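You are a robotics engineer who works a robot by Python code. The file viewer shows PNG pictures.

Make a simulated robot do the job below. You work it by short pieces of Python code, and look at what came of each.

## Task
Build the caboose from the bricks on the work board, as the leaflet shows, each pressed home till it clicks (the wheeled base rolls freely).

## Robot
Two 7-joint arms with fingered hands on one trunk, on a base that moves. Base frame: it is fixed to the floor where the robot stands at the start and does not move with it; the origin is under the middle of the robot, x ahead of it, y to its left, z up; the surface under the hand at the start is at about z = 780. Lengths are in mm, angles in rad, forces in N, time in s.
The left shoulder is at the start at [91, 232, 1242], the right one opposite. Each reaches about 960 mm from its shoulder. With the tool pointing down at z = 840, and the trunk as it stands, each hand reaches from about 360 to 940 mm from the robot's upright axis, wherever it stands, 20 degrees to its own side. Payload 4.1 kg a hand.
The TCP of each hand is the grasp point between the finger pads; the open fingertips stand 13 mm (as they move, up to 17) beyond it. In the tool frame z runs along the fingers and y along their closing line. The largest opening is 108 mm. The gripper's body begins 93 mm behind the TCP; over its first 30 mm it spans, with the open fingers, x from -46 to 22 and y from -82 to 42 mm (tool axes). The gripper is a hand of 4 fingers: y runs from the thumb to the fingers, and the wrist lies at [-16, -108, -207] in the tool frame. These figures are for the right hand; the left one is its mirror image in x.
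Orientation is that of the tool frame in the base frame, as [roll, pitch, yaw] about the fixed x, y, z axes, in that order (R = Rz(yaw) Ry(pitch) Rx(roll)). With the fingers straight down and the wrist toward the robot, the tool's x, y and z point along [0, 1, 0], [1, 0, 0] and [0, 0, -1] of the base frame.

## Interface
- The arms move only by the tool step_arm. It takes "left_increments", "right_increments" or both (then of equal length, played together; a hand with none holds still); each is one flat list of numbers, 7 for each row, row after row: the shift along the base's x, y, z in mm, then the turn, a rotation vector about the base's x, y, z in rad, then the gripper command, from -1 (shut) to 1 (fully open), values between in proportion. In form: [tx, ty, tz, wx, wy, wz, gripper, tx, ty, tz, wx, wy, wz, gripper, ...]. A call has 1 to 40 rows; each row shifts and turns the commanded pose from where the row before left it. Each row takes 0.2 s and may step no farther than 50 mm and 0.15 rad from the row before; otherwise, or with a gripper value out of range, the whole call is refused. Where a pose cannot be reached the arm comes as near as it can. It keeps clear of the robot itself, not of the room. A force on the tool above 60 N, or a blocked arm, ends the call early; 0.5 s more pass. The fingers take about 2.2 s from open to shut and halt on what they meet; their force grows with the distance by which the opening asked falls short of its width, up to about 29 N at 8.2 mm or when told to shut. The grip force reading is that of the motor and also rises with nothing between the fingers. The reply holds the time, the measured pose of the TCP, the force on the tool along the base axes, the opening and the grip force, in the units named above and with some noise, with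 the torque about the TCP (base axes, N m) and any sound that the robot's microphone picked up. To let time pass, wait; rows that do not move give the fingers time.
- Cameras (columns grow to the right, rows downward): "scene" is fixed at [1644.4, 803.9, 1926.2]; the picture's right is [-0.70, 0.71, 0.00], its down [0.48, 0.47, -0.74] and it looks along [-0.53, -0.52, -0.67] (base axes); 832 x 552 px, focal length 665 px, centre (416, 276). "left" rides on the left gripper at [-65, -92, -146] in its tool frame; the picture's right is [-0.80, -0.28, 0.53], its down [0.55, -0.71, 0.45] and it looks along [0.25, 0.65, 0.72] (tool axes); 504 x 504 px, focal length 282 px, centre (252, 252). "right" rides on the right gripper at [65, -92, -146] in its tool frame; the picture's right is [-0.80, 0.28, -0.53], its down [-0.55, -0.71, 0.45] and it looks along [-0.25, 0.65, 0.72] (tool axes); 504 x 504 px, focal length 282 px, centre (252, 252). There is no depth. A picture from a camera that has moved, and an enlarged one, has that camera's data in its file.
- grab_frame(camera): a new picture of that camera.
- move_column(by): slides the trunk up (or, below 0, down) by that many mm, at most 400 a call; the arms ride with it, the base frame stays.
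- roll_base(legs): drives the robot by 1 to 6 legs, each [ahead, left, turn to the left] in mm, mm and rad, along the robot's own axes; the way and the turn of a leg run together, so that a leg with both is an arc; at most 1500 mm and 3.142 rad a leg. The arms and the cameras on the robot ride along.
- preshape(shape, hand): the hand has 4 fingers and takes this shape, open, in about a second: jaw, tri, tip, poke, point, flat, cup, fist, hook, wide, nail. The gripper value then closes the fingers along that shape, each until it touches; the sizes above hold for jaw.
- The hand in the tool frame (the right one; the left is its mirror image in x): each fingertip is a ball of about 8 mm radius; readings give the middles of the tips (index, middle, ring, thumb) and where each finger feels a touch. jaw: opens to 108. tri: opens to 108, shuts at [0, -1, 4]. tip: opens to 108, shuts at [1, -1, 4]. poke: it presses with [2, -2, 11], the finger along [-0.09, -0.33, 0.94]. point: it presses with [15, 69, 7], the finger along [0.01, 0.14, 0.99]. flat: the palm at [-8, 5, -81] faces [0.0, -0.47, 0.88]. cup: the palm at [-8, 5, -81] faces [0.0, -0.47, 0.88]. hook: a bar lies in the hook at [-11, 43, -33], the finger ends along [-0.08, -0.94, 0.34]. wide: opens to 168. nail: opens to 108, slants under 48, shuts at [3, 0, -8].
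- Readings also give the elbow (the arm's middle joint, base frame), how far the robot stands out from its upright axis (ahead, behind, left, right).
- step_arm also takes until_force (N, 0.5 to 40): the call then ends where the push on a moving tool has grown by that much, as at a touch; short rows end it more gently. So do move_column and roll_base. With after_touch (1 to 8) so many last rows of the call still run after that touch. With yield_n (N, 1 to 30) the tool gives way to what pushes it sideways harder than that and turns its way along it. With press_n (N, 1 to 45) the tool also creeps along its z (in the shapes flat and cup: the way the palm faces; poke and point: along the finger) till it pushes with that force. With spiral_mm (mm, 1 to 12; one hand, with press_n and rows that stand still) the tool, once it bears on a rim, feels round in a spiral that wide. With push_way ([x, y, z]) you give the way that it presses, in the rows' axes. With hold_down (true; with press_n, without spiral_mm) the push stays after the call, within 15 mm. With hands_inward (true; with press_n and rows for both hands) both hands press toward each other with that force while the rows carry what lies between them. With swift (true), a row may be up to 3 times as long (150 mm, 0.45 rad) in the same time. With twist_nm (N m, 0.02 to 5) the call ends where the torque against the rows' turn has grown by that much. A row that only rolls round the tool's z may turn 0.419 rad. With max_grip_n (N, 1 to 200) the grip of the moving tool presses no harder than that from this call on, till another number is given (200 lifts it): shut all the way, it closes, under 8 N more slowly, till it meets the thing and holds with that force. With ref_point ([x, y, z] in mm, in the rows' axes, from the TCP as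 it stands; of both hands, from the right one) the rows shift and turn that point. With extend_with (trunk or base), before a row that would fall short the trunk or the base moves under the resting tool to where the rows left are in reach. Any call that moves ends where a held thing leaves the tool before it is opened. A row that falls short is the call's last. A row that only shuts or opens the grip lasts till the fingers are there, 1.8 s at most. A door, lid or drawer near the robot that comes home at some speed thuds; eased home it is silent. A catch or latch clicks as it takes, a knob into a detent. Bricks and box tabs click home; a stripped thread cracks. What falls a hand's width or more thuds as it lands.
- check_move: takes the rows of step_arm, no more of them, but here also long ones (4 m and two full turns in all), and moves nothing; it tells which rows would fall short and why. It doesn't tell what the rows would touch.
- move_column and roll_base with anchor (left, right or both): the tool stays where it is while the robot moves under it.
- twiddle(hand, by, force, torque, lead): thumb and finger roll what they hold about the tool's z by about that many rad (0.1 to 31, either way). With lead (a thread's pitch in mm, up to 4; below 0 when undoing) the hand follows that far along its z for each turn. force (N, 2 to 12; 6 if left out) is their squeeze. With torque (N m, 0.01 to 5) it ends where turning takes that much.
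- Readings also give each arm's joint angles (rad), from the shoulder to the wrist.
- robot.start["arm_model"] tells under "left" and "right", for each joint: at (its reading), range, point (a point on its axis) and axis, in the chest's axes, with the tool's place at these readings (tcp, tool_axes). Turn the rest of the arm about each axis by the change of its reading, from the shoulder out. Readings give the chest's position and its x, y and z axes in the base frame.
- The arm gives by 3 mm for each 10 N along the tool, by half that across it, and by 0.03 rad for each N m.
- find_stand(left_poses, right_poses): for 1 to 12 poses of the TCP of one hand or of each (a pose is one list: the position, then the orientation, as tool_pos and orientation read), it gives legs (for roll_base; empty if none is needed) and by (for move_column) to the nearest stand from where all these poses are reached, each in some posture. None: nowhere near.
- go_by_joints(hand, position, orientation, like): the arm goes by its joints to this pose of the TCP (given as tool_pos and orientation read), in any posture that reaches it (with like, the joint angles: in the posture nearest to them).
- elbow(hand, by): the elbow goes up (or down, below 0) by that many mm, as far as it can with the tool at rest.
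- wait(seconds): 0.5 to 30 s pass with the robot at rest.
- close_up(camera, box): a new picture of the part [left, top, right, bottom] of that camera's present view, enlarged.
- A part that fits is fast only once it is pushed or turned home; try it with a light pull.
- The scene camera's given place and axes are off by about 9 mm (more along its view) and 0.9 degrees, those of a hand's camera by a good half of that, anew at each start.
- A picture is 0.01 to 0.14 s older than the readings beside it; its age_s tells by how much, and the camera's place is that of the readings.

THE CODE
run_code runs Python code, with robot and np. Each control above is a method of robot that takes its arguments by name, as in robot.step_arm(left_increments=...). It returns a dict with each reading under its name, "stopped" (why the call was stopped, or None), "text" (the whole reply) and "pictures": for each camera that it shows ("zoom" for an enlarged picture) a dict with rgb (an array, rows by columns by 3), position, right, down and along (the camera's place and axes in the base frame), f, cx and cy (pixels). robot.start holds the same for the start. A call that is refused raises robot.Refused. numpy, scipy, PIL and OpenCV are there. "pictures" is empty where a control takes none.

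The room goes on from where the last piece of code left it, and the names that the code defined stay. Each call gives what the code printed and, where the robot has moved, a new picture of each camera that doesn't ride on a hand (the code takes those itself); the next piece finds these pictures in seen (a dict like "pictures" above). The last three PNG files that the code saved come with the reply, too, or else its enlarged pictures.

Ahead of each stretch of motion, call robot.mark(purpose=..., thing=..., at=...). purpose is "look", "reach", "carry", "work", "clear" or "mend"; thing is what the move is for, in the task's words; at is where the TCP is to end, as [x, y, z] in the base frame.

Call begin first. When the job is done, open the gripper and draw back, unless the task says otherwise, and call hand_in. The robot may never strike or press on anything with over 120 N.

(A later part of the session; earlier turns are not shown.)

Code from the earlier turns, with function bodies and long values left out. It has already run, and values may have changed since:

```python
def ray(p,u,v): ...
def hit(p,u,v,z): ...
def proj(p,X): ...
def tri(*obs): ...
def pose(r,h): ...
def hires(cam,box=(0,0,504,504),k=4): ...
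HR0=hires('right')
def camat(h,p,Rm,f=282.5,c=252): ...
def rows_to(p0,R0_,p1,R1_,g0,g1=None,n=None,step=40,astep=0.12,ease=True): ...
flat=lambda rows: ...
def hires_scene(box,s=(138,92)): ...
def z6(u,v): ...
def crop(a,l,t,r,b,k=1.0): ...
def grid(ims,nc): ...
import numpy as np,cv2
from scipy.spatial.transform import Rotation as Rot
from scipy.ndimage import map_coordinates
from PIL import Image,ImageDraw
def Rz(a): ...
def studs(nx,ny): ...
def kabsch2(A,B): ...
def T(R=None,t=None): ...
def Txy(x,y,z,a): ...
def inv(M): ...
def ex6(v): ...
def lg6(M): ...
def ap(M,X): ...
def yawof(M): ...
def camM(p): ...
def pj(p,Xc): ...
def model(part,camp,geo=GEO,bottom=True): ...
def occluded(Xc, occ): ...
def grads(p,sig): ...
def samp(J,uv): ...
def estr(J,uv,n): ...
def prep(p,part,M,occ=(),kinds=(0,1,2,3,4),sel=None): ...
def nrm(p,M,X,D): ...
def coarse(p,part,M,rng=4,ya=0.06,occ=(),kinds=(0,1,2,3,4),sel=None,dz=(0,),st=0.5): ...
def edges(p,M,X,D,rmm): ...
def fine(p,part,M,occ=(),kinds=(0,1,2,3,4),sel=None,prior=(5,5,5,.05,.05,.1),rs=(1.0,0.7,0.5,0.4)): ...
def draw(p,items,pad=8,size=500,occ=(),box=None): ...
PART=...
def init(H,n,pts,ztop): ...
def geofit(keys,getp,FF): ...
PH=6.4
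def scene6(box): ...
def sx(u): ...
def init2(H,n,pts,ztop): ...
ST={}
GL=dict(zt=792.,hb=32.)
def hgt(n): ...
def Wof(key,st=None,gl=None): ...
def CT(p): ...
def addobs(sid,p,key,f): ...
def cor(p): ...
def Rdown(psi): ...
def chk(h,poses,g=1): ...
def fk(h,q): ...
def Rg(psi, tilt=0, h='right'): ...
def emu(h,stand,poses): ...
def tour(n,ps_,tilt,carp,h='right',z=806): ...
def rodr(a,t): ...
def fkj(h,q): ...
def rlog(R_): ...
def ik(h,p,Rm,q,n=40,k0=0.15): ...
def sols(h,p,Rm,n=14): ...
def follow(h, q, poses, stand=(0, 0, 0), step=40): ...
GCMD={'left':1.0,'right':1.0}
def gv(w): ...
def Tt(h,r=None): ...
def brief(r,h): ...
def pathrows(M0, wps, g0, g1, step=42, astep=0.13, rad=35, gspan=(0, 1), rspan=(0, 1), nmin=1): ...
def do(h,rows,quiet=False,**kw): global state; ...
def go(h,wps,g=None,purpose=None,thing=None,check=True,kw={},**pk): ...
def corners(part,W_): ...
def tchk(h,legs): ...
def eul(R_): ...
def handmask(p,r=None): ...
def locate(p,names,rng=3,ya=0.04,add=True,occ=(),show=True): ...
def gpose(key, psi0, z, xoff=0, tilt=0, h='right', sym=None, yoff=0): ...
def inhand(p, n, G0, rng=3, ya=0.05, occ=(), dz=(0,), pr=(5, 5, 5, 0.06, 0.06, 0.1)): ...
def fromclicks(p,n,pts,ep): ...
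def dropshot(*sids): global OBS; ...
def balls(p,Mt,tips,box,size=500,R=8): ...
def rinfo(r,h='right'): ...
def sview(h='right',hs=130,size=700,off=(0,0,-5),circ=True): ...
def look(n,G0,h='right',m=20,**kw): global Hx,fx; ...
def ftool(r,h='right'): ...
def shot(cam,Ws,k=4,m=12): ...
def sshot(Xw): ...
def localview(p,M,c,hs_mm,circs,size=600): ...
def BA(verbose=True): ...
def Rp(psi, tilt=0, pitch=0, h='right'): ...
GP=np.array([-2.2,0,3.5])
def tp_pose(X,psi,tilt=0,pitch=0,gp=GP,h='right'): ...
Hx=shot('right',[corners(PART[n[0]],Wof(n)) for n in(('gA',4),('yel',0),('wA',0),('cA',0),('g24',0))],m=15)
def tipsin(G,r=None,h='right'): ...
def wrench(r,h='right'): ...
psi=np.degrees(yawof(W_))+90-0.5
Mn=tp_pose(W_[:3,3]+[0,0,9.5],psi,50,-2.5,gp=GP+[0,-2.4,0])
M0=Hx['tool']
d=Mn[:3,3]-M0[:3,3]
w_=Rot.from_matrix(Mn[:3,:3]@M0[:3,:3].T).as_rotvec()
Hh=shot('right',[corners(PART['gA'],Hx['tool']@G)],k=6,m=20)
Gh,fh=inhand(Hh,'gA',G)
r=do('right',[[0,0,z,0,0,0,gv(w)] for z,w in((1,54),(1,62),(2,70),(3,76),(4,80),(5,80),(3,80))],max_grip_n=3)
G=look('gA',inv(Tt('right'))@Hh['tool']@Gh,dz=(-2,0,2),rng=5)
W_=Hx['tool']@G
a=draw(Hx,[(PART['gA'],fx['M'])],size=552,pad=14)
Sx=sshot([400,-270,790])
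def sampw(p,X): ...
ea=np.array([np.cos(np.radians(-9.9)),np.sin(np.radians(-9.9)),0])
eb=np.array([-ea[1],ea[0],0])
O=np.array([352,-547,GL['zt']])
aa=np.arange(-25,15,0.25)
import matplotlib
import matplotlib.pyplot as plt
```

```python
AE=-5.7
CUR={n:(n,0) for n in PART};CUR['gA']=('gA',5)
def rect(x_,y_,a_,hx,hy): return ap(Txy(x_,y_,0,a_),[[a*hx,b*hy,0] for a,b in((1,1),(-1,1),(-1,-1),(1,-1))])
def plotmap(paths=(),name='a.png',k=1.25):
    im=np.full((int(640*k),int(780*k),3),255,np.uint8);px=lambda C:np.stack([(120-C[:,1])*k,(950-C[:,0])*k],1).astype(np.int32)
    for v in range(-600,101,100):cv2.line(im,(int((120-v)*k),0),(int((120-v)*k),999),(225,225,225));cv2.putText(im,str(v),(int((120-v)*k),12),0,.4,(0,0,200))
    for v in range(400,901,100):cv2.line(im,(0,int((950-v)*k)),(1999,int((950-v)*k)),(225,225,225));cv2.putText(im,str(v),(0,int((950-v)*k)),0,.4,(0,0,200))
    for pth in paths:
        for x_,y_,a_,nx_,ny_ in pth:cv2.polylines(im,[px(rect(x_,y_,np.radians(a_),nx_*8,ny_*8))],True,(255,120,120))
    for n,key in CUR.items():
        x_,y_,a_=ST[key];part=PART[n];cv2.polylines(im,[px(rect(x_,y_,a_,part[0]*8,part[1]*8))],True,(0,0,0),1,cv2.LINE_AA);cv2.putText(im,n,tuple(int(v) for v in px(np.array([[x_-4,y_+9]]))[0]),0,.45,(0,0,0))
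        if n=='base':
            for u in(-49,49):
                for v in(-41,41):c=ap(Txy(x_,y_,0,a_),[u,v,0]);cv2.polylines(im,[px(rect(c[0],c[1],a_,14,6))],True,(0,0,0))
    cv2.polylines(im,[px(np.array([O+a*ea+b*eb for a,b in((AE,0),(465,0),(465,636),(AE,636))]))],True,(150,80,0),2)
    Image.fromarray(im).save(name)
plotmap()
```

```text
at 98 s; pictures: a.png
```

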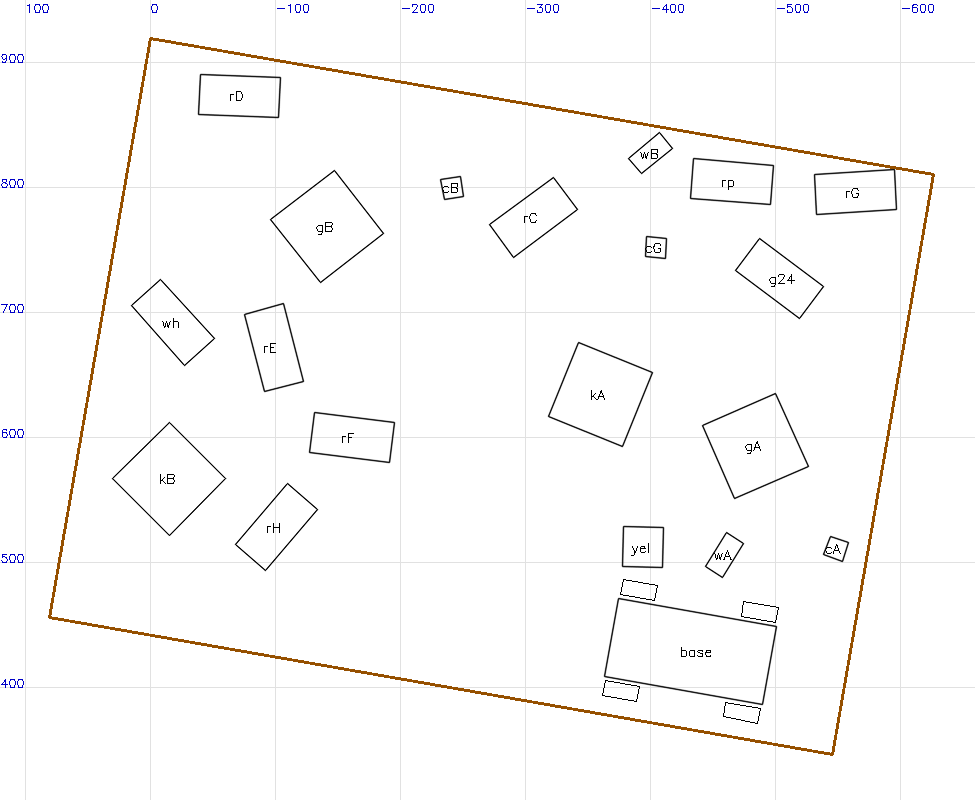

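```python
def AB(a,b,z=None):
    X=O+a*ea+b*eb
    if z is not None:X=X.copy();X[2]=z
    return X
def ab(X): return np.array([(np.asarray(X)[:2]-O[:2])@ea[:2],(np.asarray(X)[:2]-O[:2])@eb[:2]])
print({n:ab(ST[k]).round(0).tolist() for n,k in CUR.items()})
PB=-9.9
for off in(-90,90):
    k0=-22.5+off;g0=-66.4 if off<0 else 113.6
    print(off,tchk('right',[[[600,-440,880],T(Rg(k0),[632,-358,840])],[T(Rg(k0),[632,-358,805])],[T(Rg(PB+off),AB(40,385,805))],[T(Rg(PB+off),AB(40,385,870))]]))
    print(off,tchk('right',[[[600,-440,880],T(Rg(k0),[632,-358,860])],[T(Rg(g0),[593,-484,805])],[[590,-370,805],T(Rg(PB+off),AB(-18,275,800))],[T(Rg(PB+off),AB(-18,275,880))],[T(Rg(PB),[435,-370,880])],[T(Rg(PB),[435,-370,832])]]))
```

```text
{'base': [56.0, 126.0], 'yel': [132.0, 178.0], 'gA': [227.0, 103.0], 'gB': [341.0, 471.0], 'kA': [246.0, 232.0], 'kB': [120.0, 561.0], 'g24': [362.0, 107.0], 'rp': [432.0, 158.0], 'wh': [244.0, 579.0], 'rC': [377.0, 310.0], 'rD': [432.0, 558.0], 'rE': [238.0, 496.0], 'rF': [178.0, 422.0], 'rG': [441.0, 59.0], 'rH': [97.0, 470.0], 'wA': [137.0, 112.0], 'wB': [443.0, 226.0], 'cA': [157.0, 25.0], 'cB': [389.0, 378.0], 'cG': [370.0, 209.0]}
-90 (22, 'right hand would fall short: row 15, 16, 17, 18, 19, 20, 21, 22 (row 15: joint 6, 7 at its end (1 is at the shoulder); short by 18.0 mm and 0.017 rad; another posture of the arm reaches the last pose; with extend_with the robot looks for a place from which the')
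-90 (24, 'right hand would fall short: row 13, 14, 15, 16, 17, 18, 19, 20, 21, 22 (row 13: joint 6, 7 at its end (1 is at the shoulder); short by 9.0 mm and 0.017 rad; another posture of the arm reaches the last pose; with extend_with the robot looks for a place from wh')
90 (32, 'every row is in reach')
90 (29, 'every row is in reach')
at 98 s; pictures: scene
```

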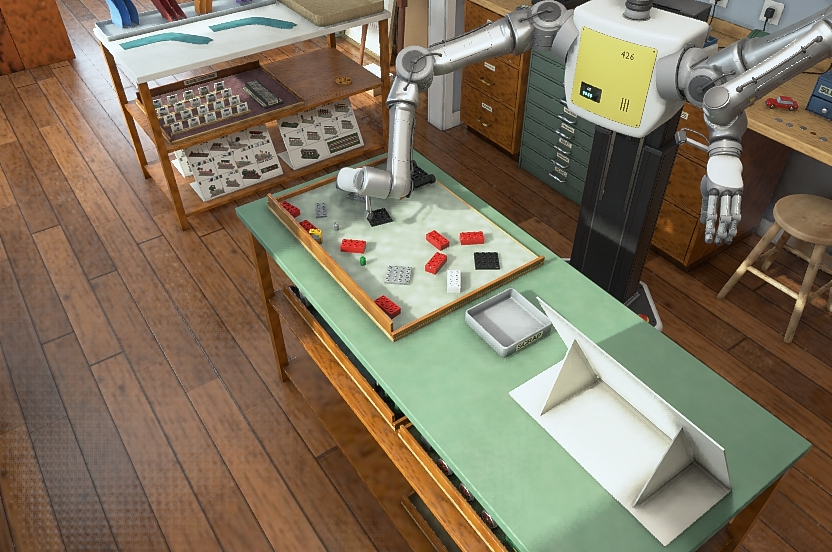

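```python
GPT=np.array([-2.0,-2.4,4.0])   # middle of the tri grip, as the hand camera sees it
def near(key,psi0,sym=None):
    a=np.degrees(ST[key][2]);part=PART[key[0]];sym=sym or (90 if part[0]==part[1] else 180)
    return a+np.round((psi0-a)/sym)*sym
x,y,_=ST['kA',0];psi=near(('kA',0),70)
go('right',[[600,-450,870],tp_pose([x,y,835],psi,0,-1.1,GPT)],g=1,purpose='reach',thing='black 4x4 plate',gspan=(.3,1),kw=dict(max_grip_n=200))
state=robot.preshape(shape='tri',hand='right');GCMD['right']=1
go('right',[tp_pose([x,y,808],psi,0,-1.1,GPT)],g=gv(78),nmin=5,gspan=(0,.8));rinfo(state)
Hx=shot('right',[corners(PART[n],Wof(CUR[n])) for n in('kA','rF','rH','rE')],m=10);handmask(Hx)
o,ims=locate(Hx,['kA','rF','rH','rE'],rng=4);BA()
grid([Image.fromarray(Hx['full']['rgb']),ims[0].resize((504,504))],2).save('a.png')
```

```text
t=103.1 right pos [ 633.  -358.8  839.9] ori [3.124, -0.005, 2.75] F [1.2, -0.2, -0.4] Tq [0.01, -0.01, 0.02] w 101.2 gf 0.0 | stop: None []
   err [-0.6  -1.12  0.85] [ 0.42  5.23 -1.08] rows 21
t=105.7 right pos [ 634.6 -356.8  812.7] ori [3.119, 0.003, 2.75] F [-0.2, 0.1, 0.3] Tq [0.0, 0.03, 0.02] w 77.7 gf 0.0 | stop: None []
   err [1.   0.88 0.65] [ 1.99 -4.07 -1.08] rows 5
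['right_fingertips: [[9.5, 46.9, 4.4], [-9.9, 45.6, 3.9], [-26.7, -7.6, -60.2], [-4.9, -46.0, 3.4]]']
('kA', 0) d [ 0.5  -1.28  0.77] dyaw -0.14 n 552 inl 0.87
('rF', 0) d [ 0.76 -0.1   0.35] dyaw -0.12 n 490 inl 0.9
('rH', 0) d [0.44 0.68 0.07] dyaw 0.25 n 455 inl 0.86
('rE', 0) d [ 1.15 -0.1   0.39] dyaw -0.14 n 458 inl 0.8
left [ 0.47 -0.89  3.53  1.2   3.45  3.42] sd [1.18 1.42 1.06 2.94 2.64 2.47]
right [ 4.25 -0.67  4.65  6.75 -6.14  2.94] sd [0.74 0.59 0.62 1.6  1.35 1.5 ]
scene [-7.03 -6.79  4.24  8.82 -3.14  4.91] sd [3.1  1.42 1.5  0.67 1.45 1.31]
zt 791.43 0.89 hb 32.03 chi med 1.2 bad []
at 106 s; pictures: scene, a.png
```

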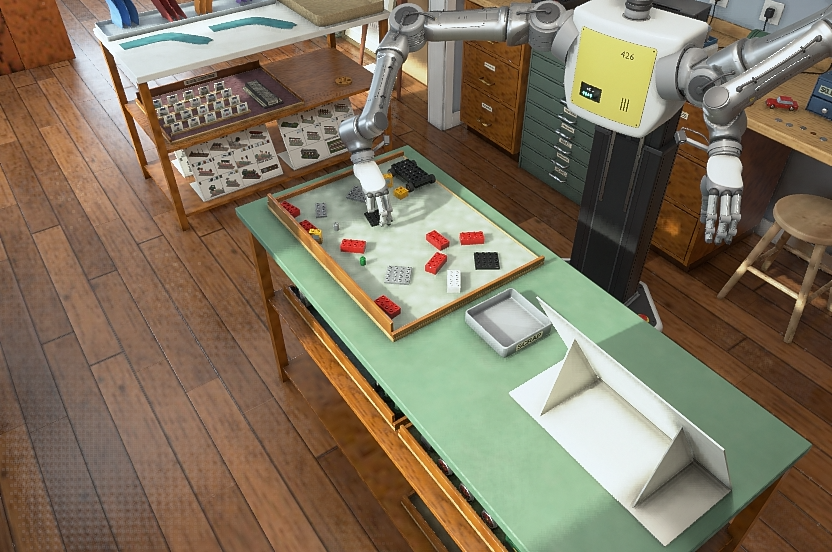

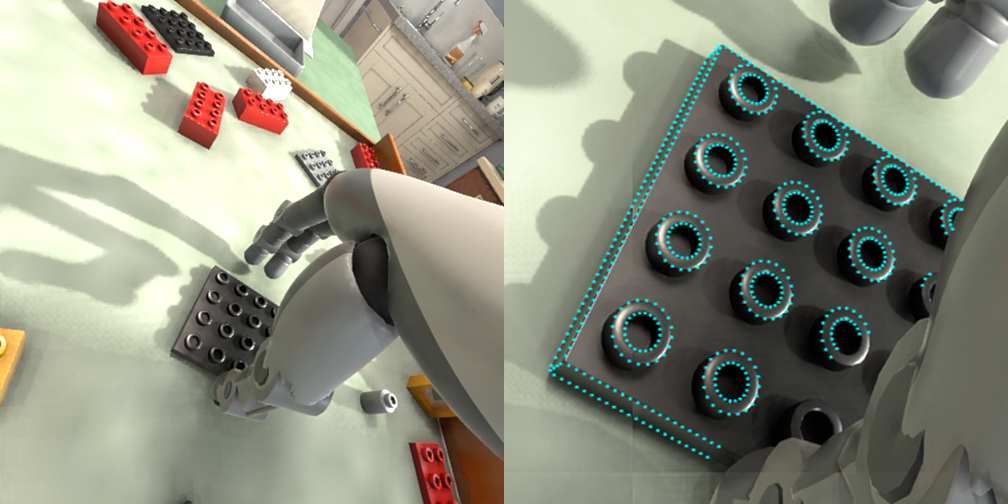

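```python
def tips3(G,r=None,h='right'):
    r=r or state;return ap(inv(G),np.array([r[h+'_fingertips'][i] for i in(0,1,3)])+[0,-2.0,0])
G=inv(Hx['tool'])@CT(Hx)@o['kA']['M'];print(G[:3,3])
d=Hx['tool'][:3,:3]@(G[:3,3]-[-2,-2,5.3]);print(d)
robot.mark(purpose='reach',thing='black 4x4 plate',at=[float(v) for v in Hx['tool'][:3,3]+d])
r=do('right',[list(d*u)+[0,0,0,gv(w)] for u,w in((.4,75),(.35,72),(.25,69),(0,66),(0,63),(0,60),(0,60),(0,60))],max_grip_n=2);rinfo(r);wrench(r)
G=look('kA',inv(Tt('right'))@Wof(('kA',0)));print(tips3(G))
draw(Hx,[(PART['kA'],fx['M'])],size=600,pad=14).save('a.png')
```

```text
[-2.6  -4.4  14.13]
[-0.26 -2.28 -8.88]
t=108.4 right pos [ 634.2 -359.5  804.9] ori [3.123, 0.005, 2.751] F [-0.1, 0.0, 2.1] Tq [-0.09, 0.08, -0.02] w 60.5 gf 0.0 | stop: None []
['right_mean force: [-0.45, 0.13, 3.93]', 'right_fingertips: [[9.6, 37.6, 4.2], [-10.9, 38.4, 3.9], [-26.7, -7.6, -60.2], [-4.2, -37.8, 2.9]]']
   Fz 3.93 bearing point along y -54.0 along x 19.0
kA in tool [-2.01 -0.01  7.51] world [ 636.26 -360.41  798.3 ] rpy deg [  0.23   0.01 -22.29] n 487 inl 0.87
[[-11.52  35.59   3.82]
 [  8.98  36.32   4.23]
 [  2.04 -39.87   3.98]]
at 108 s; pictures: scene, a.png
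```

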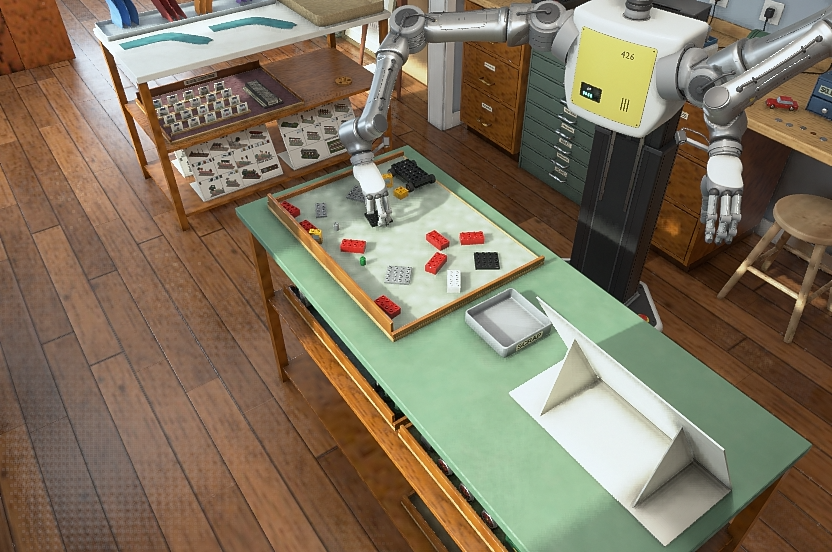

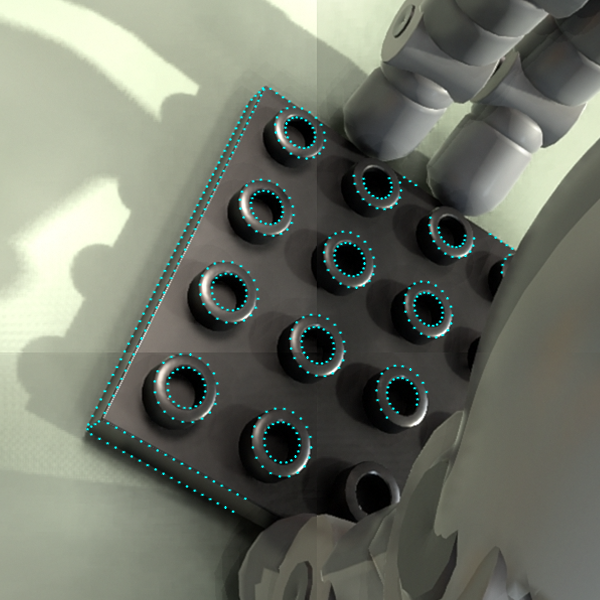

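```python
Mend=tp_pose(AB(40,378,800),80.1,0,-1.1,GPT)
robot.mark(purpose='carry',thing='black 4x4 plate',at=[float(v) for v in Mend[:3,3]])
d=np.array([-44,28,0.])
r=do('right',[list(d*u)+[0,0,0,gv(60)] for u in(.1,.25,.3,.25,.1)],max_grip_n=2);rinfo(r);wrench(r)
G=look('kA',G,rng=12);print(tips3(G))
draw(Hx,[(PART['kA'],fx['M'])],size=600,pad=14).save('a.png')
```

```text
t=109.8 right pos [ 589.9 -331.   804.2] ori [3.123, 0.007, 2.752] F [1.7, -0.2, 2.3] Tq [-0.12, 0.01, 0.06] w 60.5 gf 0.0 | stop: None []
['right_fingertips: [[9.6, 37.6, 4.2], [-10.9, 38.4, 3.9], [-26.7, -7.6, -60.2], [-3.7, -39.6, 3.3]]']
   Fz 2.3 bearing point along y -50.0 along x -16.0
kA in tool [-10.24  -0.83   7.19] world [ 599.38 -335.22  798.48] rpy deg [  0.13   0.29 -21.47] n 418 inl 0.47
[[-19.27  36.69   3.44]
 [  1.23  37.15   3.98]
 [ -7.24 -40.72   3.06]]
at 110 s; pictures: scene, a.png
```

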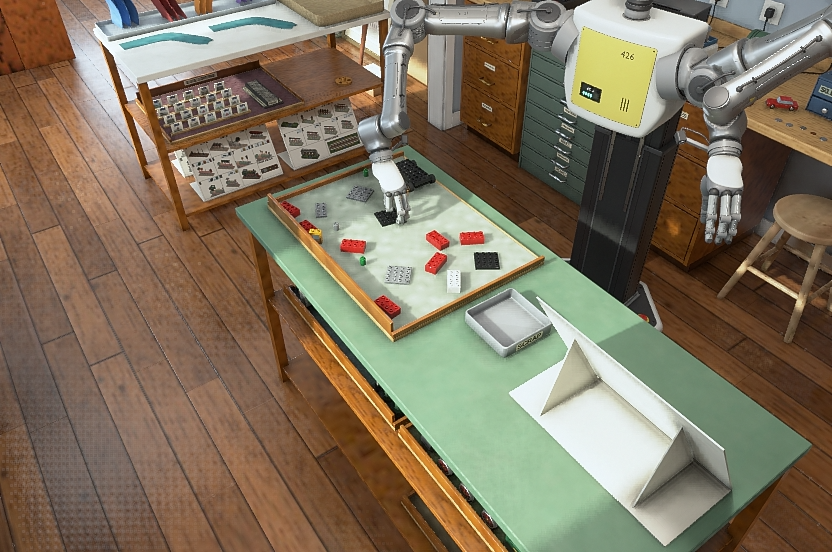

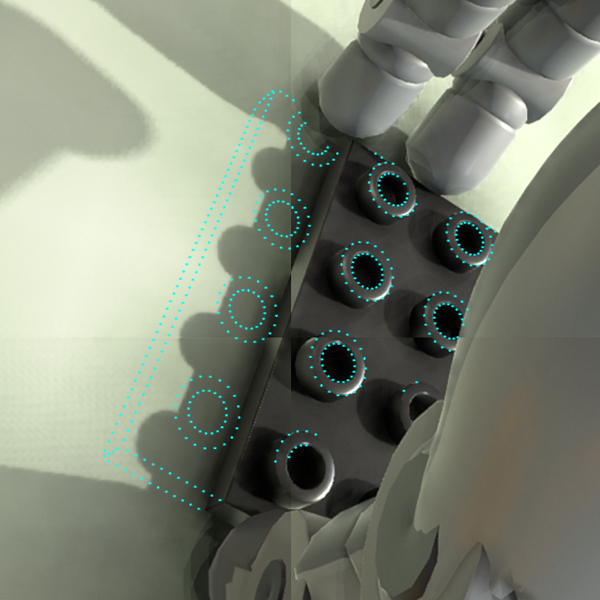

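```python
G=look('kA',T(None,[-16,0,0])@G,rng=5);W_=Hx['tool']@G;ST['kA',1]=np.array([W_[0,3],W_[1,3],yawof(W_)]);CUR['kA']=('kA',1)
SK=14.6
def push_pose(C,head,gap=0,half=31.8,z=None):
    # thumb and index behind the plate's middle C, which is to go along head (deg)
    R_=Rp(head-90-SK,0,0);hv=np.array([np.cos(np.radians(head)),np.sin(np.radians(head)),0])
    X=np.array([C[0],C[1],0.])-hv*(half+6.5+gap)-R_@[4,-1,0];X[2]=GL['zt']+15 if z is None else z
    return T(R_,X)
hd=near(CUR['kA'],160);M1=push_pose(ST[CUR['kA']],hd,gap=4)
hv=np.array([np.cos(np.radians(hd)),np.sin(np.radians(hd)),0]);print(hd,M1[:3,:3].T@hv)
```

```text
kA in tool [-26.34  -0.49   7.44] world [ 614.4  -341.04  798.32] rpy deg [  0.24   0.09 -21.43] n 254 inl 0.85
158.57140786741297 [ 0.97 -0.25  0.  ]
at 110 s; pictures: 573_zoom.png, 574_zoom.png, 575_zoom.png
```

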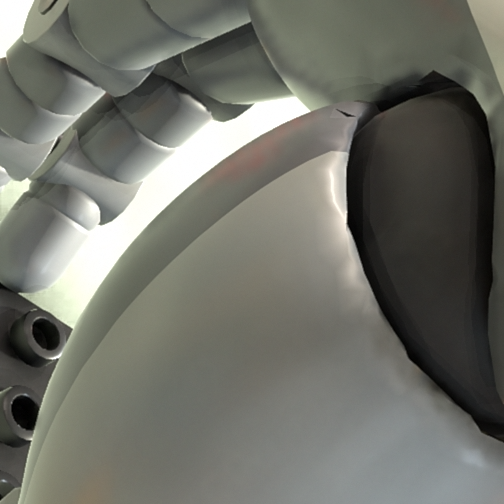

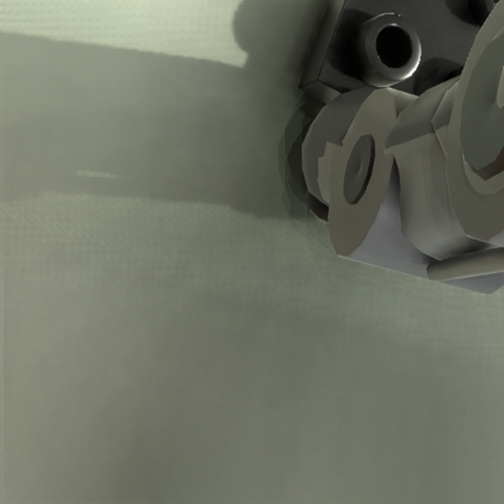

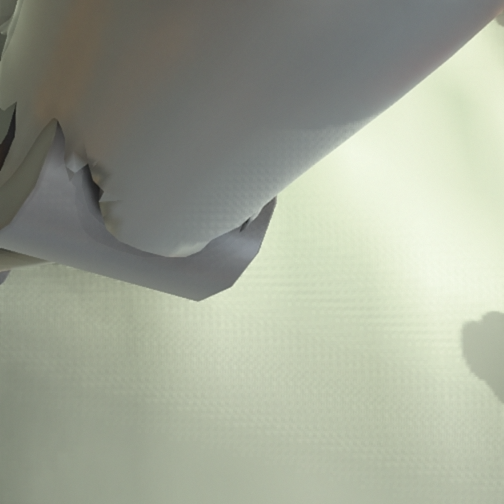

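```python
def hermite(knots):
    # knots: (x,y,heading deg)
    out=[]
    for (x0,y0,h0),(x1,y1,h1) in zip(knots[:-1],knots[1:]):
        L=np.hypot(x1-x0,y1-y0);t=np.linspace(0,1,60)[:,None];u=lambda h:np.array([np.cos(np.radians(h)),np.sin(np.radians(h))])*L*1.05
        out.append((2*t**3-3*t**2+1)*[x0,y0]+(t**3-2*t**2+t)*u(h0)+(-2*t**3+3*t**2)*[x1,y1]+(t**3-t**2)*u(h1))
    C=np.vstack([out[0]]+[o[1:] for o in out[1:]]);D=np.gradient(C,axis=0);Hd=np.unwrap(np.arctan2(D[:,1],D[:,0]));Hd+=np.round((np.radians(knots[0][2])-Hd[0])/2/np.pi)*2*np.pi
    Hd[0]=np.radians(knots[0][2]);Hd[-1]=np.radians(knots[-1][2])
    S=np.r_[0,np.cumsum(np.linalg.norm(np.diff(C,axis=0),axis=1))];return C,Hd,S
def pushplan(knots,step=18):
    C,Hd,S=hermite(knots);Sw=S+np.r_[0,np.cumsum(abs(np.diff(Hd)))]*90;n=int(np.ceil(Sw[-1]/step))+2;w=np.ones(n);w[0]=w[-1]=.35;w[1]=w[-2]=.7;u=np.r_[0,np.cumsum(w)]/w.sum()*Sw[-1]
    print('length',S[-1].round(),'least radius',(1/abs(np.diff(Hd)/np.diff(S))[1:-1].max()).round())
    return [(np.interp(s_,Sw,C[:,0]),np.interp(s_,Sw,C[:,1]),np.degrees(np.interp(s_,Sw,Hd))) for s_ in u]
def posesrows(Ms,g): return [list(b[:3,3]-a[:3,3])+list(Rot.from_matrix(b[:3,:3]@a[:3,:3].T).as_rotvec())+[g] for a,b in zip(Ms[:-1],Ms[1:])]
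x,y,_=ST[CUR['kA']];E=AB(40,385)
pl=pushplan([(x,y,hd),(E[0],E[1],PB+180)]);plotmap([[(a,b,c,4,4) for a,b,c in pl]],'b.png')
p0=Tt('right')[:3,3];M1=push_pose((x,y),hd,gap=5)
rows1=pathrows(Tt('right'),[p0+[0,0,20],M1[:3,3]+[0,0,19],M1],gv(66),gv(30),step=18,rad=14,gspan=(.25,.8),rspan=(.2,.8))
rows2=posesrows([M1]+[push_pose((a,b),c) for a,b,c in pl],gv(30))
t=robot.check_move(right_increments=flat(rows1+rows2))['text'];print(len(rows1),len(rows2),t[:200])
if 'every row' in t:
    robot.mark(purpose='reach',thing='black 4x4 plate',at=[float(v) for v in M1[:3,3]])
    r=do('right',rows1,max_grip_n=200);rinfo(r);wrench(r)
    G=look('kA',inv(Tt('right'))@Wof(CUR['kA']));print(tips3(G))
    draw(Hx,[(PART['kA'],fx['M'])],size=600,pad=20).save('a.png')
```

```text
length 236.0 least radius 74.0
8 25 every row is in reach
right fingertips at the last pose, as now bent (base frame): [[507.0, -144.0, 802.0], [524.0, -151.0, 802.0], [521.0, -201.0, 866.0], [487.0, -219.0, 803.0]]
t=112.4 right pos [ 660.3 -357.9  806.6] ori [3.139, -0.007, 2.51] F [0.2, -0.4, -0.6] Tq [-0.01, 0.01, -0.04] w 28.7 gf 0.2 | stop: None []
['right_fingertips: [[8.9, 21.4, 4.5], [-8.8, 21.9, 3.4], [-26.7, -7.6, -60.2], [-0.8, -23.6, 3.1]]']
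   Fz -0.6 bearing point along y -28.0 along x 4.0
kA in tool [ 46.84 -12.88   9.38] world [ 615.58 -341.47  798.44] rpy deg [  0.23   0.16 -21.38] n 834 inl 0.79
[[ 45.    21.38   4.74]
 [ 62.24  17.3    5.78]
 [ 42.76 -24.6    6.12]]
at 112 s; pictures: scene, b.png, a.png
```

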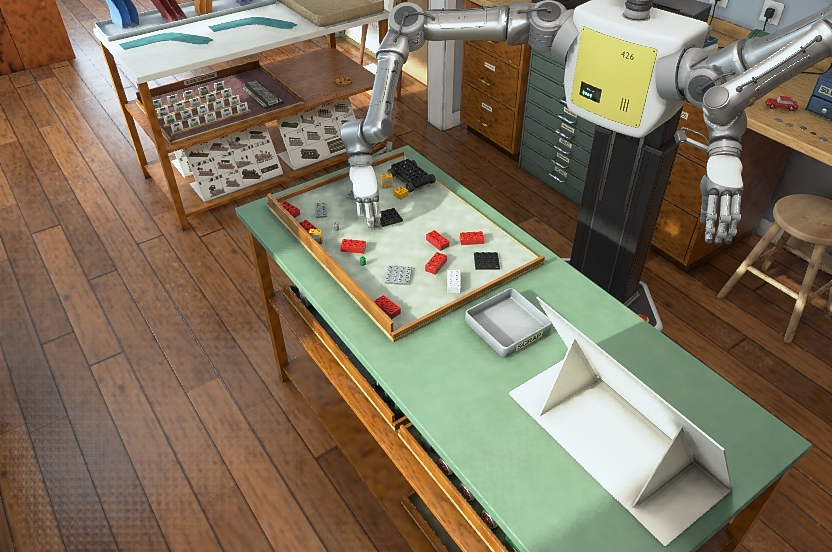

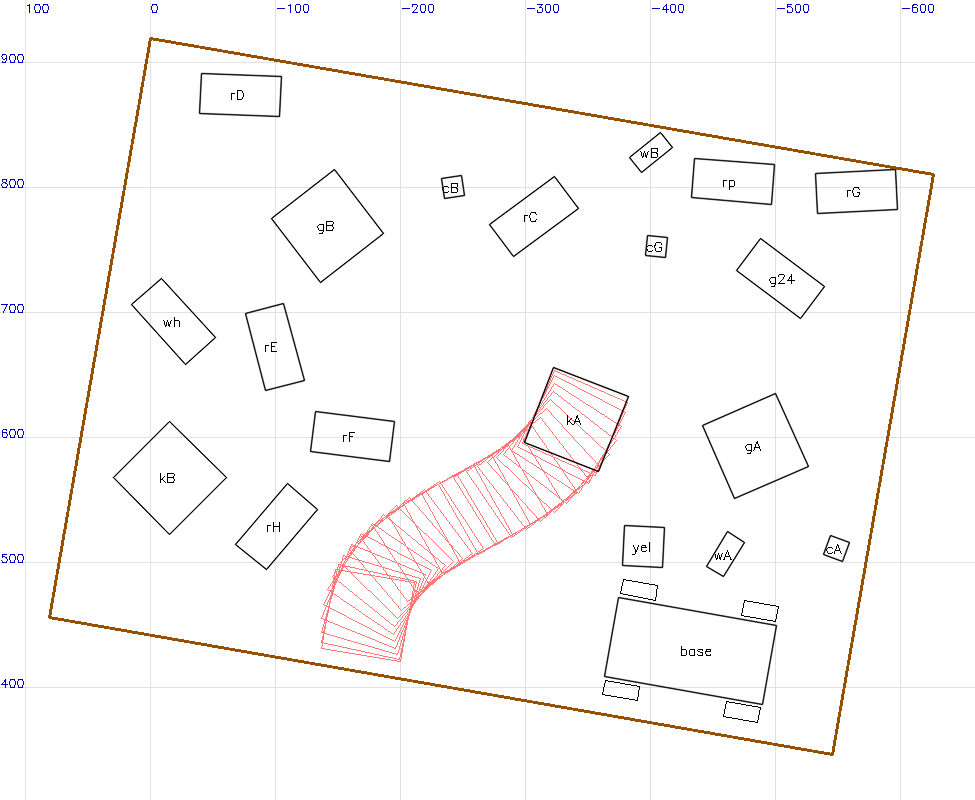

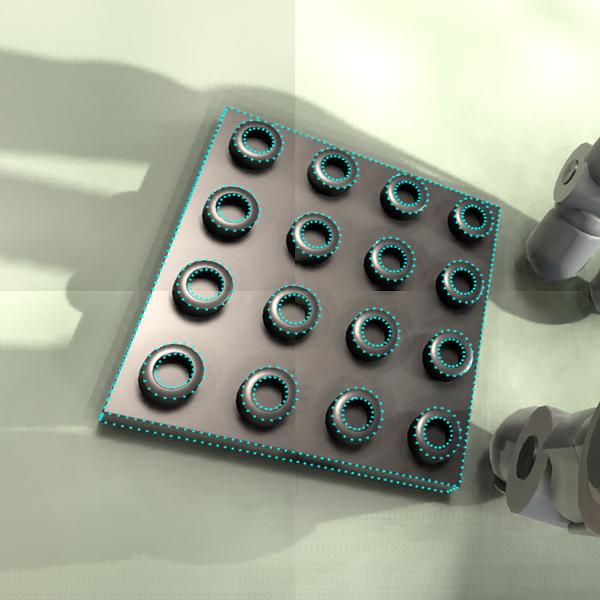

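```python
robot.mark(purpose='carry',thing='black 4x4 plate',at=[float(v) for v in push_pose(pl[-1][:2],pl[-1][2])[:3,3]])
rows2[0][2]-=0.8
r=do('right',rows2[:12]);wrench(r)
G=look('kA',T(None,[-5,1.3,-.5])@G,rng=7,ya=0.12);print(tips3(G))
draw(Hx,[(PART['kA'],fx['M'])],size=500,pad=20).save('a.png')
```

```text
t=116.1 right pos [ 562.7 -297.7  805.3] ori [3.137, -0.009, 1.822] F [0.7, -0.4, 1.6] Tq [0.03, 0.05, 0.01] w 28.7 gf 0.1 | stop: None []
   Fz 1.6 bearing point along y -26.0 along x 26.0
kA in tool [ 40.   -15.93   7.7 ] world [ 537.65 -263.73  798.28] rpy deg [  0.14   0.17 -64.83] n 791 inl 0.59
[[ 37.24  28.8    3.19]
 [ 56.32  25.83   3.8 ]
 [ 38.25 -17.23   4.36]]
at 116 s; pictures: scene, a.png
```

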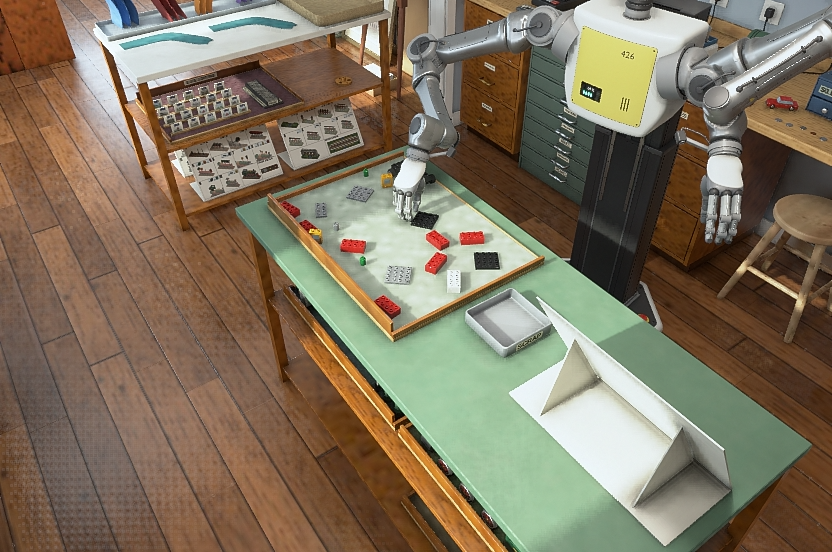

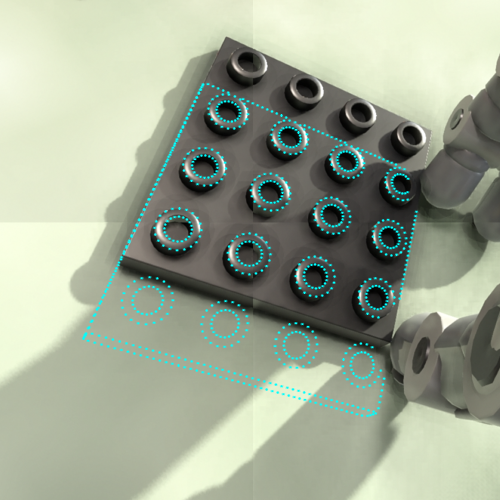

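```python
G=look('kA',G@T(None,[0,16,0]),rng=3);print(tips3(G))
W_=Hx['tool']@G;x,y=W_[:2,3];ST['kA',2]=np.array([x,y,yawof(W_)]);CUR['kA']=('kA',2);hd=near(CUR['kA'],115)
SK=11.0
def push_pose(C,head,gap=0,half=31.8,z=None):
    R_=Rp(head-90-SK,0,0);hv=np.array([np.cos(np.radians(head)),np.sin(np.radians(head)),0])
    X=np.array([C[0],C[1],0.])-hv*(half+6.2+gap)-R_@[4,-1.5,0];X[2]=GL['zt']+14.7 if z is None else z
    return T(R_,X)
pl=pushplan([(x,y,hd),(E[0],E[1],PB+180)])
Ms=[Hx['tool'],push_pose((x,y),hd,gap=3)]+[push_pose((a,b),c) for a,b,c in pl[1:]]
Ms[0]=Ms[0].copy();Ms[0][2,3]=805.7
r=do('right',posesrows(Ms,gv(30)));wrench(r)
Gp=inv(push_pose((0,0),0))@Txy(0,0,GL['zt']+PH,np.pi)
G=look('kA',Gp,rng=7,ya=0.08);print(tips3(G));W_=Hx['tool']@G;print(ab(W_[:3,3]))
draw(Hx,[(PART['kA'],fx['M'])],size=500,pad=40).save('a.png')
```

```text
kA in tool [43.03 -0.22  7.75] world [ 552.13 -256.92  798.35] rpy deg [  0.01   0.28 -64.88] n 783 inl 0.82
[[ 37.22  12.82   3.26]
 [ 56.31   9.87   3.89]
 [ 38.28 -33.21   4.32]]
length 130.0 least radius 100.0
t=119.9 right pos [ 498.3 -180.1  807.3] ori [-3.139, 0.004, 2.777] F [1.1, 0.3, 3.1] Tq [0.01, -0.04, 0.0] w 28.7 gf 0.0 | stop: None []
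   Fz 3.1 bearing point along y 8.0 along x -11.0
kA in tool [40.17 -1.95  9.35] world [ 460.27 -166.    797.75] rpy deg [  0.51  -0.53 -10.3 ] n 759 inl 0.5
[[ 34.48  17.01   5.09]
 [ 53.79  12.52   5.  ]
 [ 36.02 -30.65   6.32]]
[ 41.15 393.94]
at 120 s; pictures: scene, a.png
```

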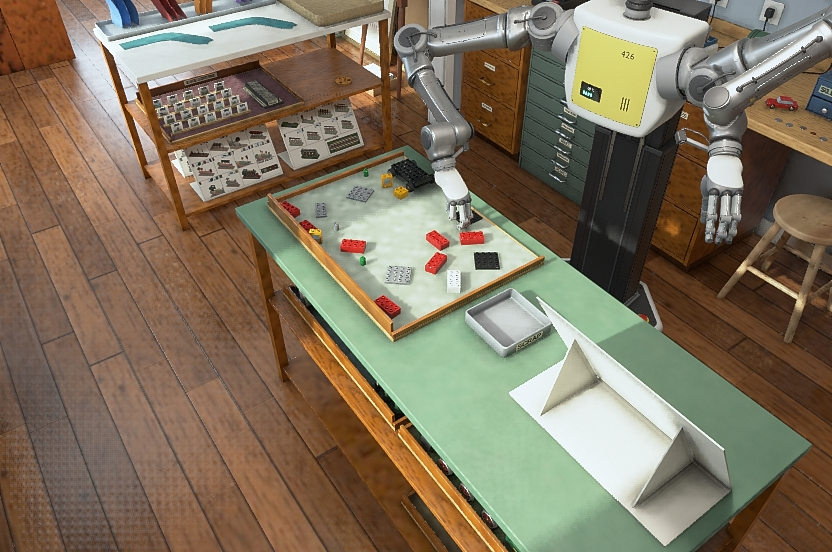

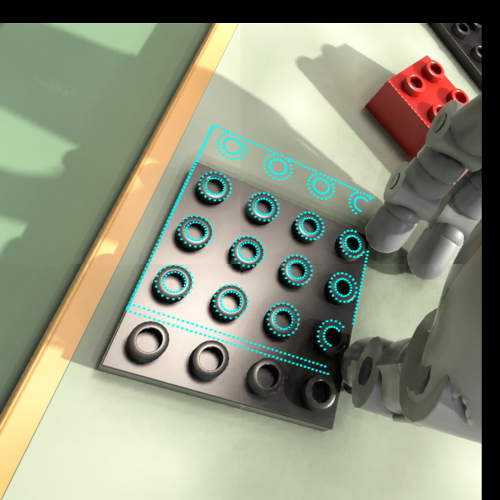

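```python
_inhand=inhand
def inhand(p,n,G0,rng=3,ya=0.05,occ=(),dz=(0,),pr=(5,5,5,.06,.06,.1),lat=True,quiet=False):
    part=PART[n];M=inv(CT(p))@p['tool']@G0;K=(0,1,2,4)
    def one(M,rng,dz):
        M,sc=coarse(p,part,M,rng,ya if len(part)==3 else 0,occ,kinds=K,dz=dz);return fine(p,part,M,occ,kinds=K,prior=pr,rs=(1.2,1,.7,.5,.4))
    f=one(M,rng,dz)
    if lat and len(part)==3 and f is not None and f['inl']<0.75:
        c=[f]+[one(f['M']@T(None,s_),2,(0,)) for s_ in([16,0,0],[-16,0,0],[0,16,0],[0,-16,0])];f=max([q for q in c if q is not None and q['n']>60],key=lambda q:q['inl'])
    G=inv(p['tool'])@CT(p)@f['M'];W_=p['tool']@G
    if not quiet:print(n,'in tool',G[:3,3],'world',W_[:3,3],'rpy deg',np.degrees(Rot.from_matrix(W_[:3,:3]).as_euler('xyz')),'n',f['n'],'inl',round(f['inl'],2))
    return G,f
def setst(n,W_):
    e=CUR[n][1]+1;CUR[n]=(n,e);ST[n,e]=np.array([W_[0,3],W_[1,3],yawof(W_)])
def edge_a(p,W_,bs=(-60,-50,50,60)):
    # a of the board's top edge near the part W_, in this picture's own frame
    b0=ab(W_[:3,3])[1];out=[];O2=O.copy();O2[2]=W_[2,3]-PH+0.3;aa=np.arange(-20,12,0.1)
    for b in bs:
        X=O2+aa[:,None]*ea+(b0+b)*eb;uv=pj(p,ap(inv(CT(p)),X))
        if uv.min()<5 or uv[:,0].max()>p['rgb'].shape[1]-5 or uv[:,1].max()>p['rgb'].shape[0]-5:continue
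        if p.get('mask') is not None and p['mask'][uv[:,1].astype(int),uv[:,0].astype(int)].any():continue
        c=np.mean([sampw(p,X+db*eb) for db in(-2,0,2)],0);v=(c[:,0]-c[:,2])/(c.sum(1)+1);m=v>(v.max()+np.median(v[-40:]))/2;out.append((b,aa[m].min().round(1),aa[m].max().round(1)))
    return out
G,fx=inhand(Hx,'kA',G);W_=Hx['tool']@G;a_,b_=ab(W_[:3,3]);print(a_,b_,edge_a(Hx,W_,(-45,-40,40,50,60)))
P0=W_[:3,3];P1=AB(1.0,b_)
Ms=[Hx['tool'].copy(),push_pose(P0,PB+180,gap=2.5)]+[push_pose(P0+(P1-P0)*u,PB+180) for u in(.1,.4,.7,.9,1)];Ms[0][2,3]=805.9
robot.mark(purpose='carry',thing='black 4x4 plate',at=[float(v) for v in Ms[-1][:3,3]])
r=do('right',posesrows(Ms,gv(30)));wrench(r)
G=look('kA',Gp,rng=4,m=45);print(tips3(G));W_=Hx['tool']@G;print(ab(W_[:3,3]),edge_a(Hx,W_,(-45,-40,40,50,60)));setst('kA',W_)
draw(Hx,[(PART['kA'],fx['M'])],size=500,pad=30).save('a.png')
```

```text
kA in tool [ 37.3  -17.87   9.09] world [ 457.3  -181.9   798.05] rpy deg [  0.55  -0.26 -10.3 ] n 794 inl 0.74
40.961334281124714 377.7674764383166 [(40, np.float64(-5.4), np.float64(2.2)), (50, np.float64(-5.4), np.float64(2.2)), (60, np.float64(-5.4), np.float64(2.3))]
t=121.7 right pos [ 460.9 -183.9  807.8] ori [-3.137, 0.004, 2.777] F [0.9, -0.4, 2.4] Tq [-0.04, 0.02, 0.02] w 28.5 gf 0.1 | stop: None []
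   Fz 2.4 bearing point along y -19.0 along x 2.0
kA in tool [39.35 -8.51  8.72] world [ 421.96 -176.23  797.91] rpy deg [ 0.1   0.06 -8.74] n 767 inl 0.73
[[ 35.27  21.33   5.43]
 [ 54.62  17.6    4.98]
 [ 35.68 -25.08   5.8 ]]
[  5.17 377.27] [(-45, np.float64(-6.1), np.float64(3.2)), (-40, np.float64(-6.6), np.float64(3.2)), (40, np.float64(-6.4), np.float64(3.4)), (50, np.float64(-6.0), np.float64(3.4)), (60, np.float64(-5.9), np.float64(3.2))]
at 122 s; pictures: scene, a.png
```

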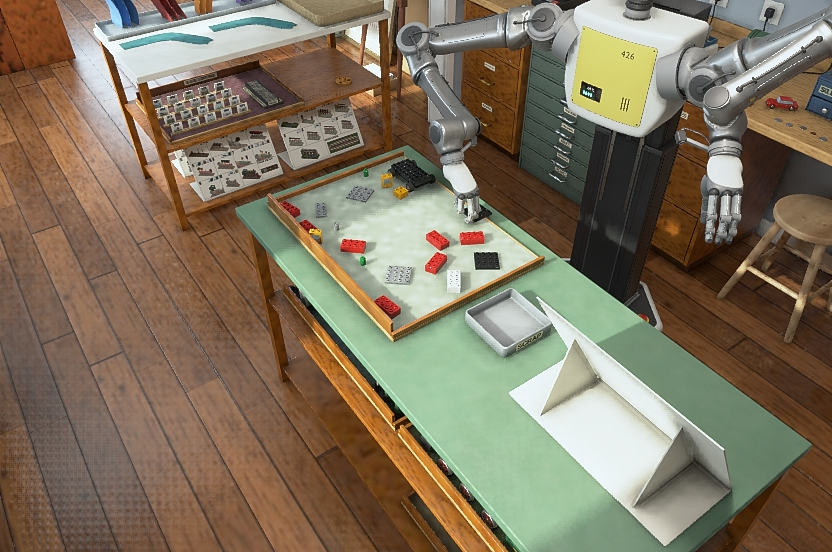

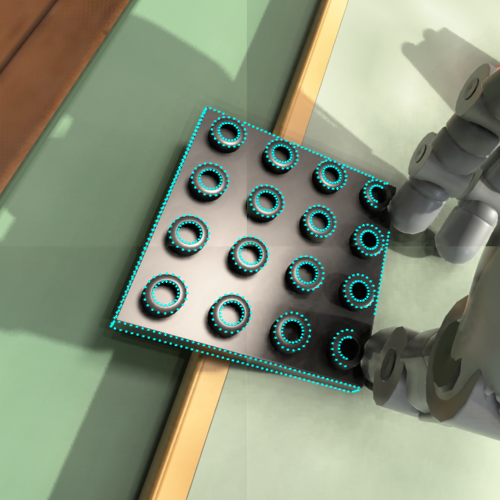

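```python
r=do('right',[list(-ea*u)+[0,0,0,gv(30)] for u in(2.2,2.2,1.4)]);wrench(r)
G=look('kA',G,rng=3,m=45);W_=Hx['tool']@G;print(ab(W_[:3,3]),edge_a(Hx,W_,(-45,-40,40,50,60)));setst('kA',W_)
DS=11.0
def pushplan(knots,step=20):
    hvec=lambda h:np.array([np.cos(np.radians(h)),np.sin(np.radians(h))])
    kn=[(*(np.array(k[:2])-DS*hvec(k[2])),k[2]) for k in knots]
    C,Hd,S=hermite(kn);Sw=S+np.r_[0,np.cumsum(abs(np.diff(Hd)))]*90;n=int(np.ceil(Sw[-1]/step))+2;w=np.ones(n);w[0]=w[-1]=.35;w[1]=w[-2]=.7;u=np.r_[0,np.cumsum(w)]/w.sum()*Sw[-1]
    print('length',S[-1].round(),'least radius',(1/abs(np.diff(Hd)/np.diff(S))[1:-1].max()).round())
    o=[(np.interp(s_,Sw,C[:,0]),np.interp(s_,Sw,C[:,1]),np.degrees(np.interp(s_,Sw,Hd))) for s_ in u]
    return [(*(np.array(k[:2])+DS*hvec(k[2])),k[2]) for k in o]
x,y,_=ST[CUR['gA']];hd=near(CUR['gA'],110);E=AB(35,270)
pl=pushplan([(x,y,hd),(574,-385,100),(E[0],E[1],PB+180)]);plotmap([[(a,b,c,4,4) for a,b,c in pl]],'a.png');print(hd,len(pl))
```

```text
t=122.8 right pos [ 453.8 -183.4  807. ] ori [-3.137, 0.002, 2.777] F [0.9, -0.2, 1.4] Tq [-0.03, 0.02, 0.0] w 28.8 gf 0.1 | stop: None []
   Fz 1.4 bearing point along y -25.0 along x 6.0
kA in tool [39.5  -8.22  8.49] world [ 414.24 -175.62  797.9 ] rpy deg [-0.12 -0.04 -8.94] n 765 inl 0.77
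[ -2.54 376.55] [(-45, np.float64(-8.1), np.float64(1.6)), (-40, np.float64(-8.2), np.float64(1.7)), (40, np.float64(-8.3), np.float64(1.8)), (50, np.float64(-7.9), np.float64(1.9)), (60, np.float64(-7.7), np.float64(-3.9))]
length 282.0 least radius 95.0
113.63169264286253 24
at 123 s; pictures: scene, a.png
```

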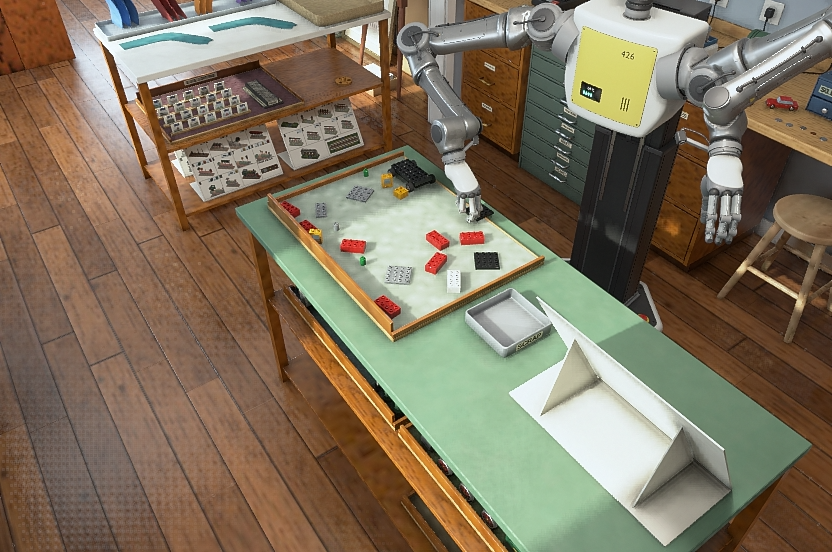

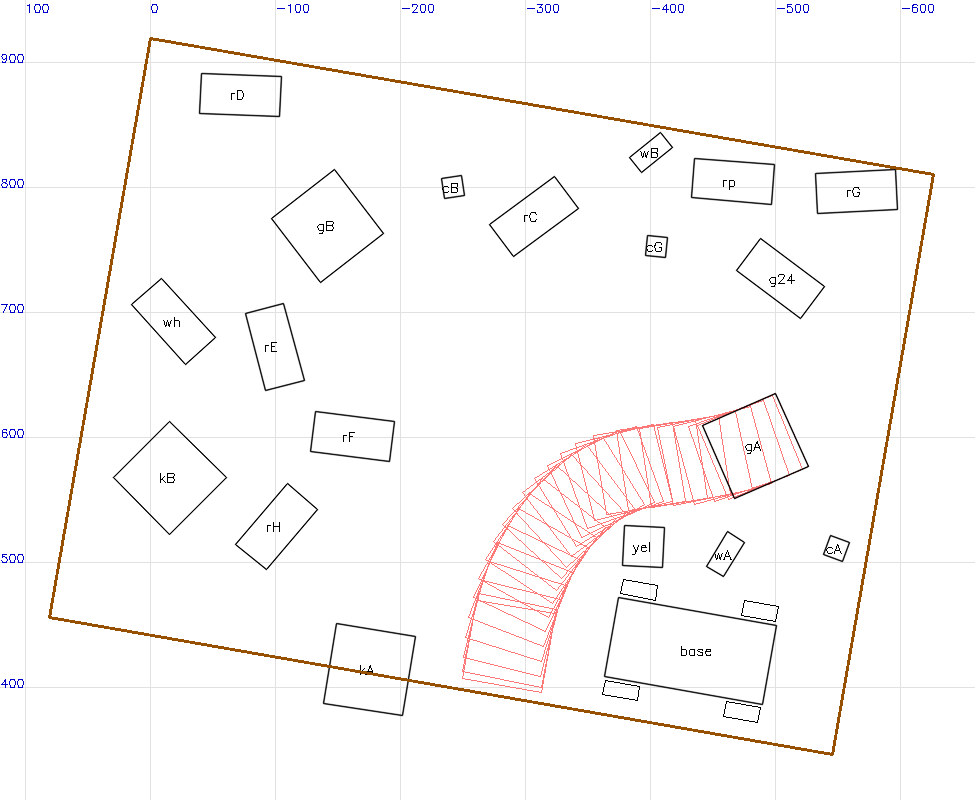

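```python
pl=pushplan([(x,y,hd),(585,-370,100),(E[0],E[1],PB+180)])
p0=Tt('right')[:3,3];M1=push_pose((x,y),hd,gap=5)
go('right',[p0+ea*14+[0,0,30],[560,-320,850],M1[:3,3]+[4,-8,40],M1],purpose='reach',thing='grey 4x4 plate',rad=40,step=36,rspan=(.1,.9));wrench(state)
G=look('gA',inv(Tt('right'))@Wof(CUR['gA']));print(tips3(G))
rows2=posesrows([Hx['tool']]+[push_pose((a,b),c) for a,b,c in pl],gv(30));rows2[0][2]=8.3-G[2,3]
t=robot.check_move(right_increments=flat(rows2))['text'];print(len(rows2),t[:100],rows2[0])
if 'every row' in t and fx['inl']>0.7 and abs(rows2[0][2])<3:
    robot.mark(purpose='carry',thing='grey 4x4 plate',at=[float(v) for v in push_pose(pl[-1][:2],pl[-1][2])[:3,3]])
    r=do('right',rows2[:13]);wrench(r)
    G=look('gA',inv(push_pose((0,0),0))@Txy(0,0,GL['zt']+PH,np.pi),rng=7,ya=0.08);print(tips3(G),pl[12])
draw(Hx,[(PART['gA'],fx['M'])],size=500,pad=30).save('a.png')
```

```text
length 296.0 least radius 74.0
t=126.1 right pos [ 613.8 -527.7  807.1] ori [3.137, -0.003, 1.79] F [-0.2, -0.2, -0.1] Tq [0.01, 0.01, -0.05] w 28.4 gf 0.1 | stop: None []
   err [ 0.96 -0.43  0.97] [ 3.93 -3.83 -1.27] rows 14
   Fz -0.1 bearing point along y -15.0 along x 24.0
gA in tool [ 45.47 -12.57   7.84] world [ 591.22 -485.49  799.29] rpy deg [   0.03    0.14 -156.3 ] n 827 inl 0.97
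[[-26.33  42.05   4.36]
 [-21.25  61.13   3.98]
 [ 21.74  42.89   4.5 ]]
27 every row is in reach
right fingertips at the last pose, as now bent (base frame): [[475.0, -269.0,  [np.float64(-2.4997993984202367), np.float64(4.480445756089466), np.float64(0.46394500282368156), np.float64(-0.005226962592828757), np.float64(0.006203519260117546), np.float64(0.0009113591740140919), -0.4444444444444444]
t=129.3 right pos [ 596.6 -391.8  807.8] ori [-3.133, 0.003, 1.802] F [-0.7, -0.4, 1.1] Tq [-0.01, 0.03, 0.01] w 28.6 gf 0.2 | stop: None []
   Fz 1.1 bearing point along y -29.0 along x -3.0
gA in tool [ 40.11 -12.49   8.01] world [ 575.64 -355.56  799.09] rpy deg [  0.21   0.02 -65.72] n 783 inl 0.94
[[ 36.56  26.26   3.81]
 [ 55.85  22.26   4.09]
 [ 37.59 -20.72   5.2 ]] (np.float64(577.0206151608943), np.float64(-353.2560496932527), np.float64(114.16162163542029))
at 129 s; pictures: scene, a.png
```

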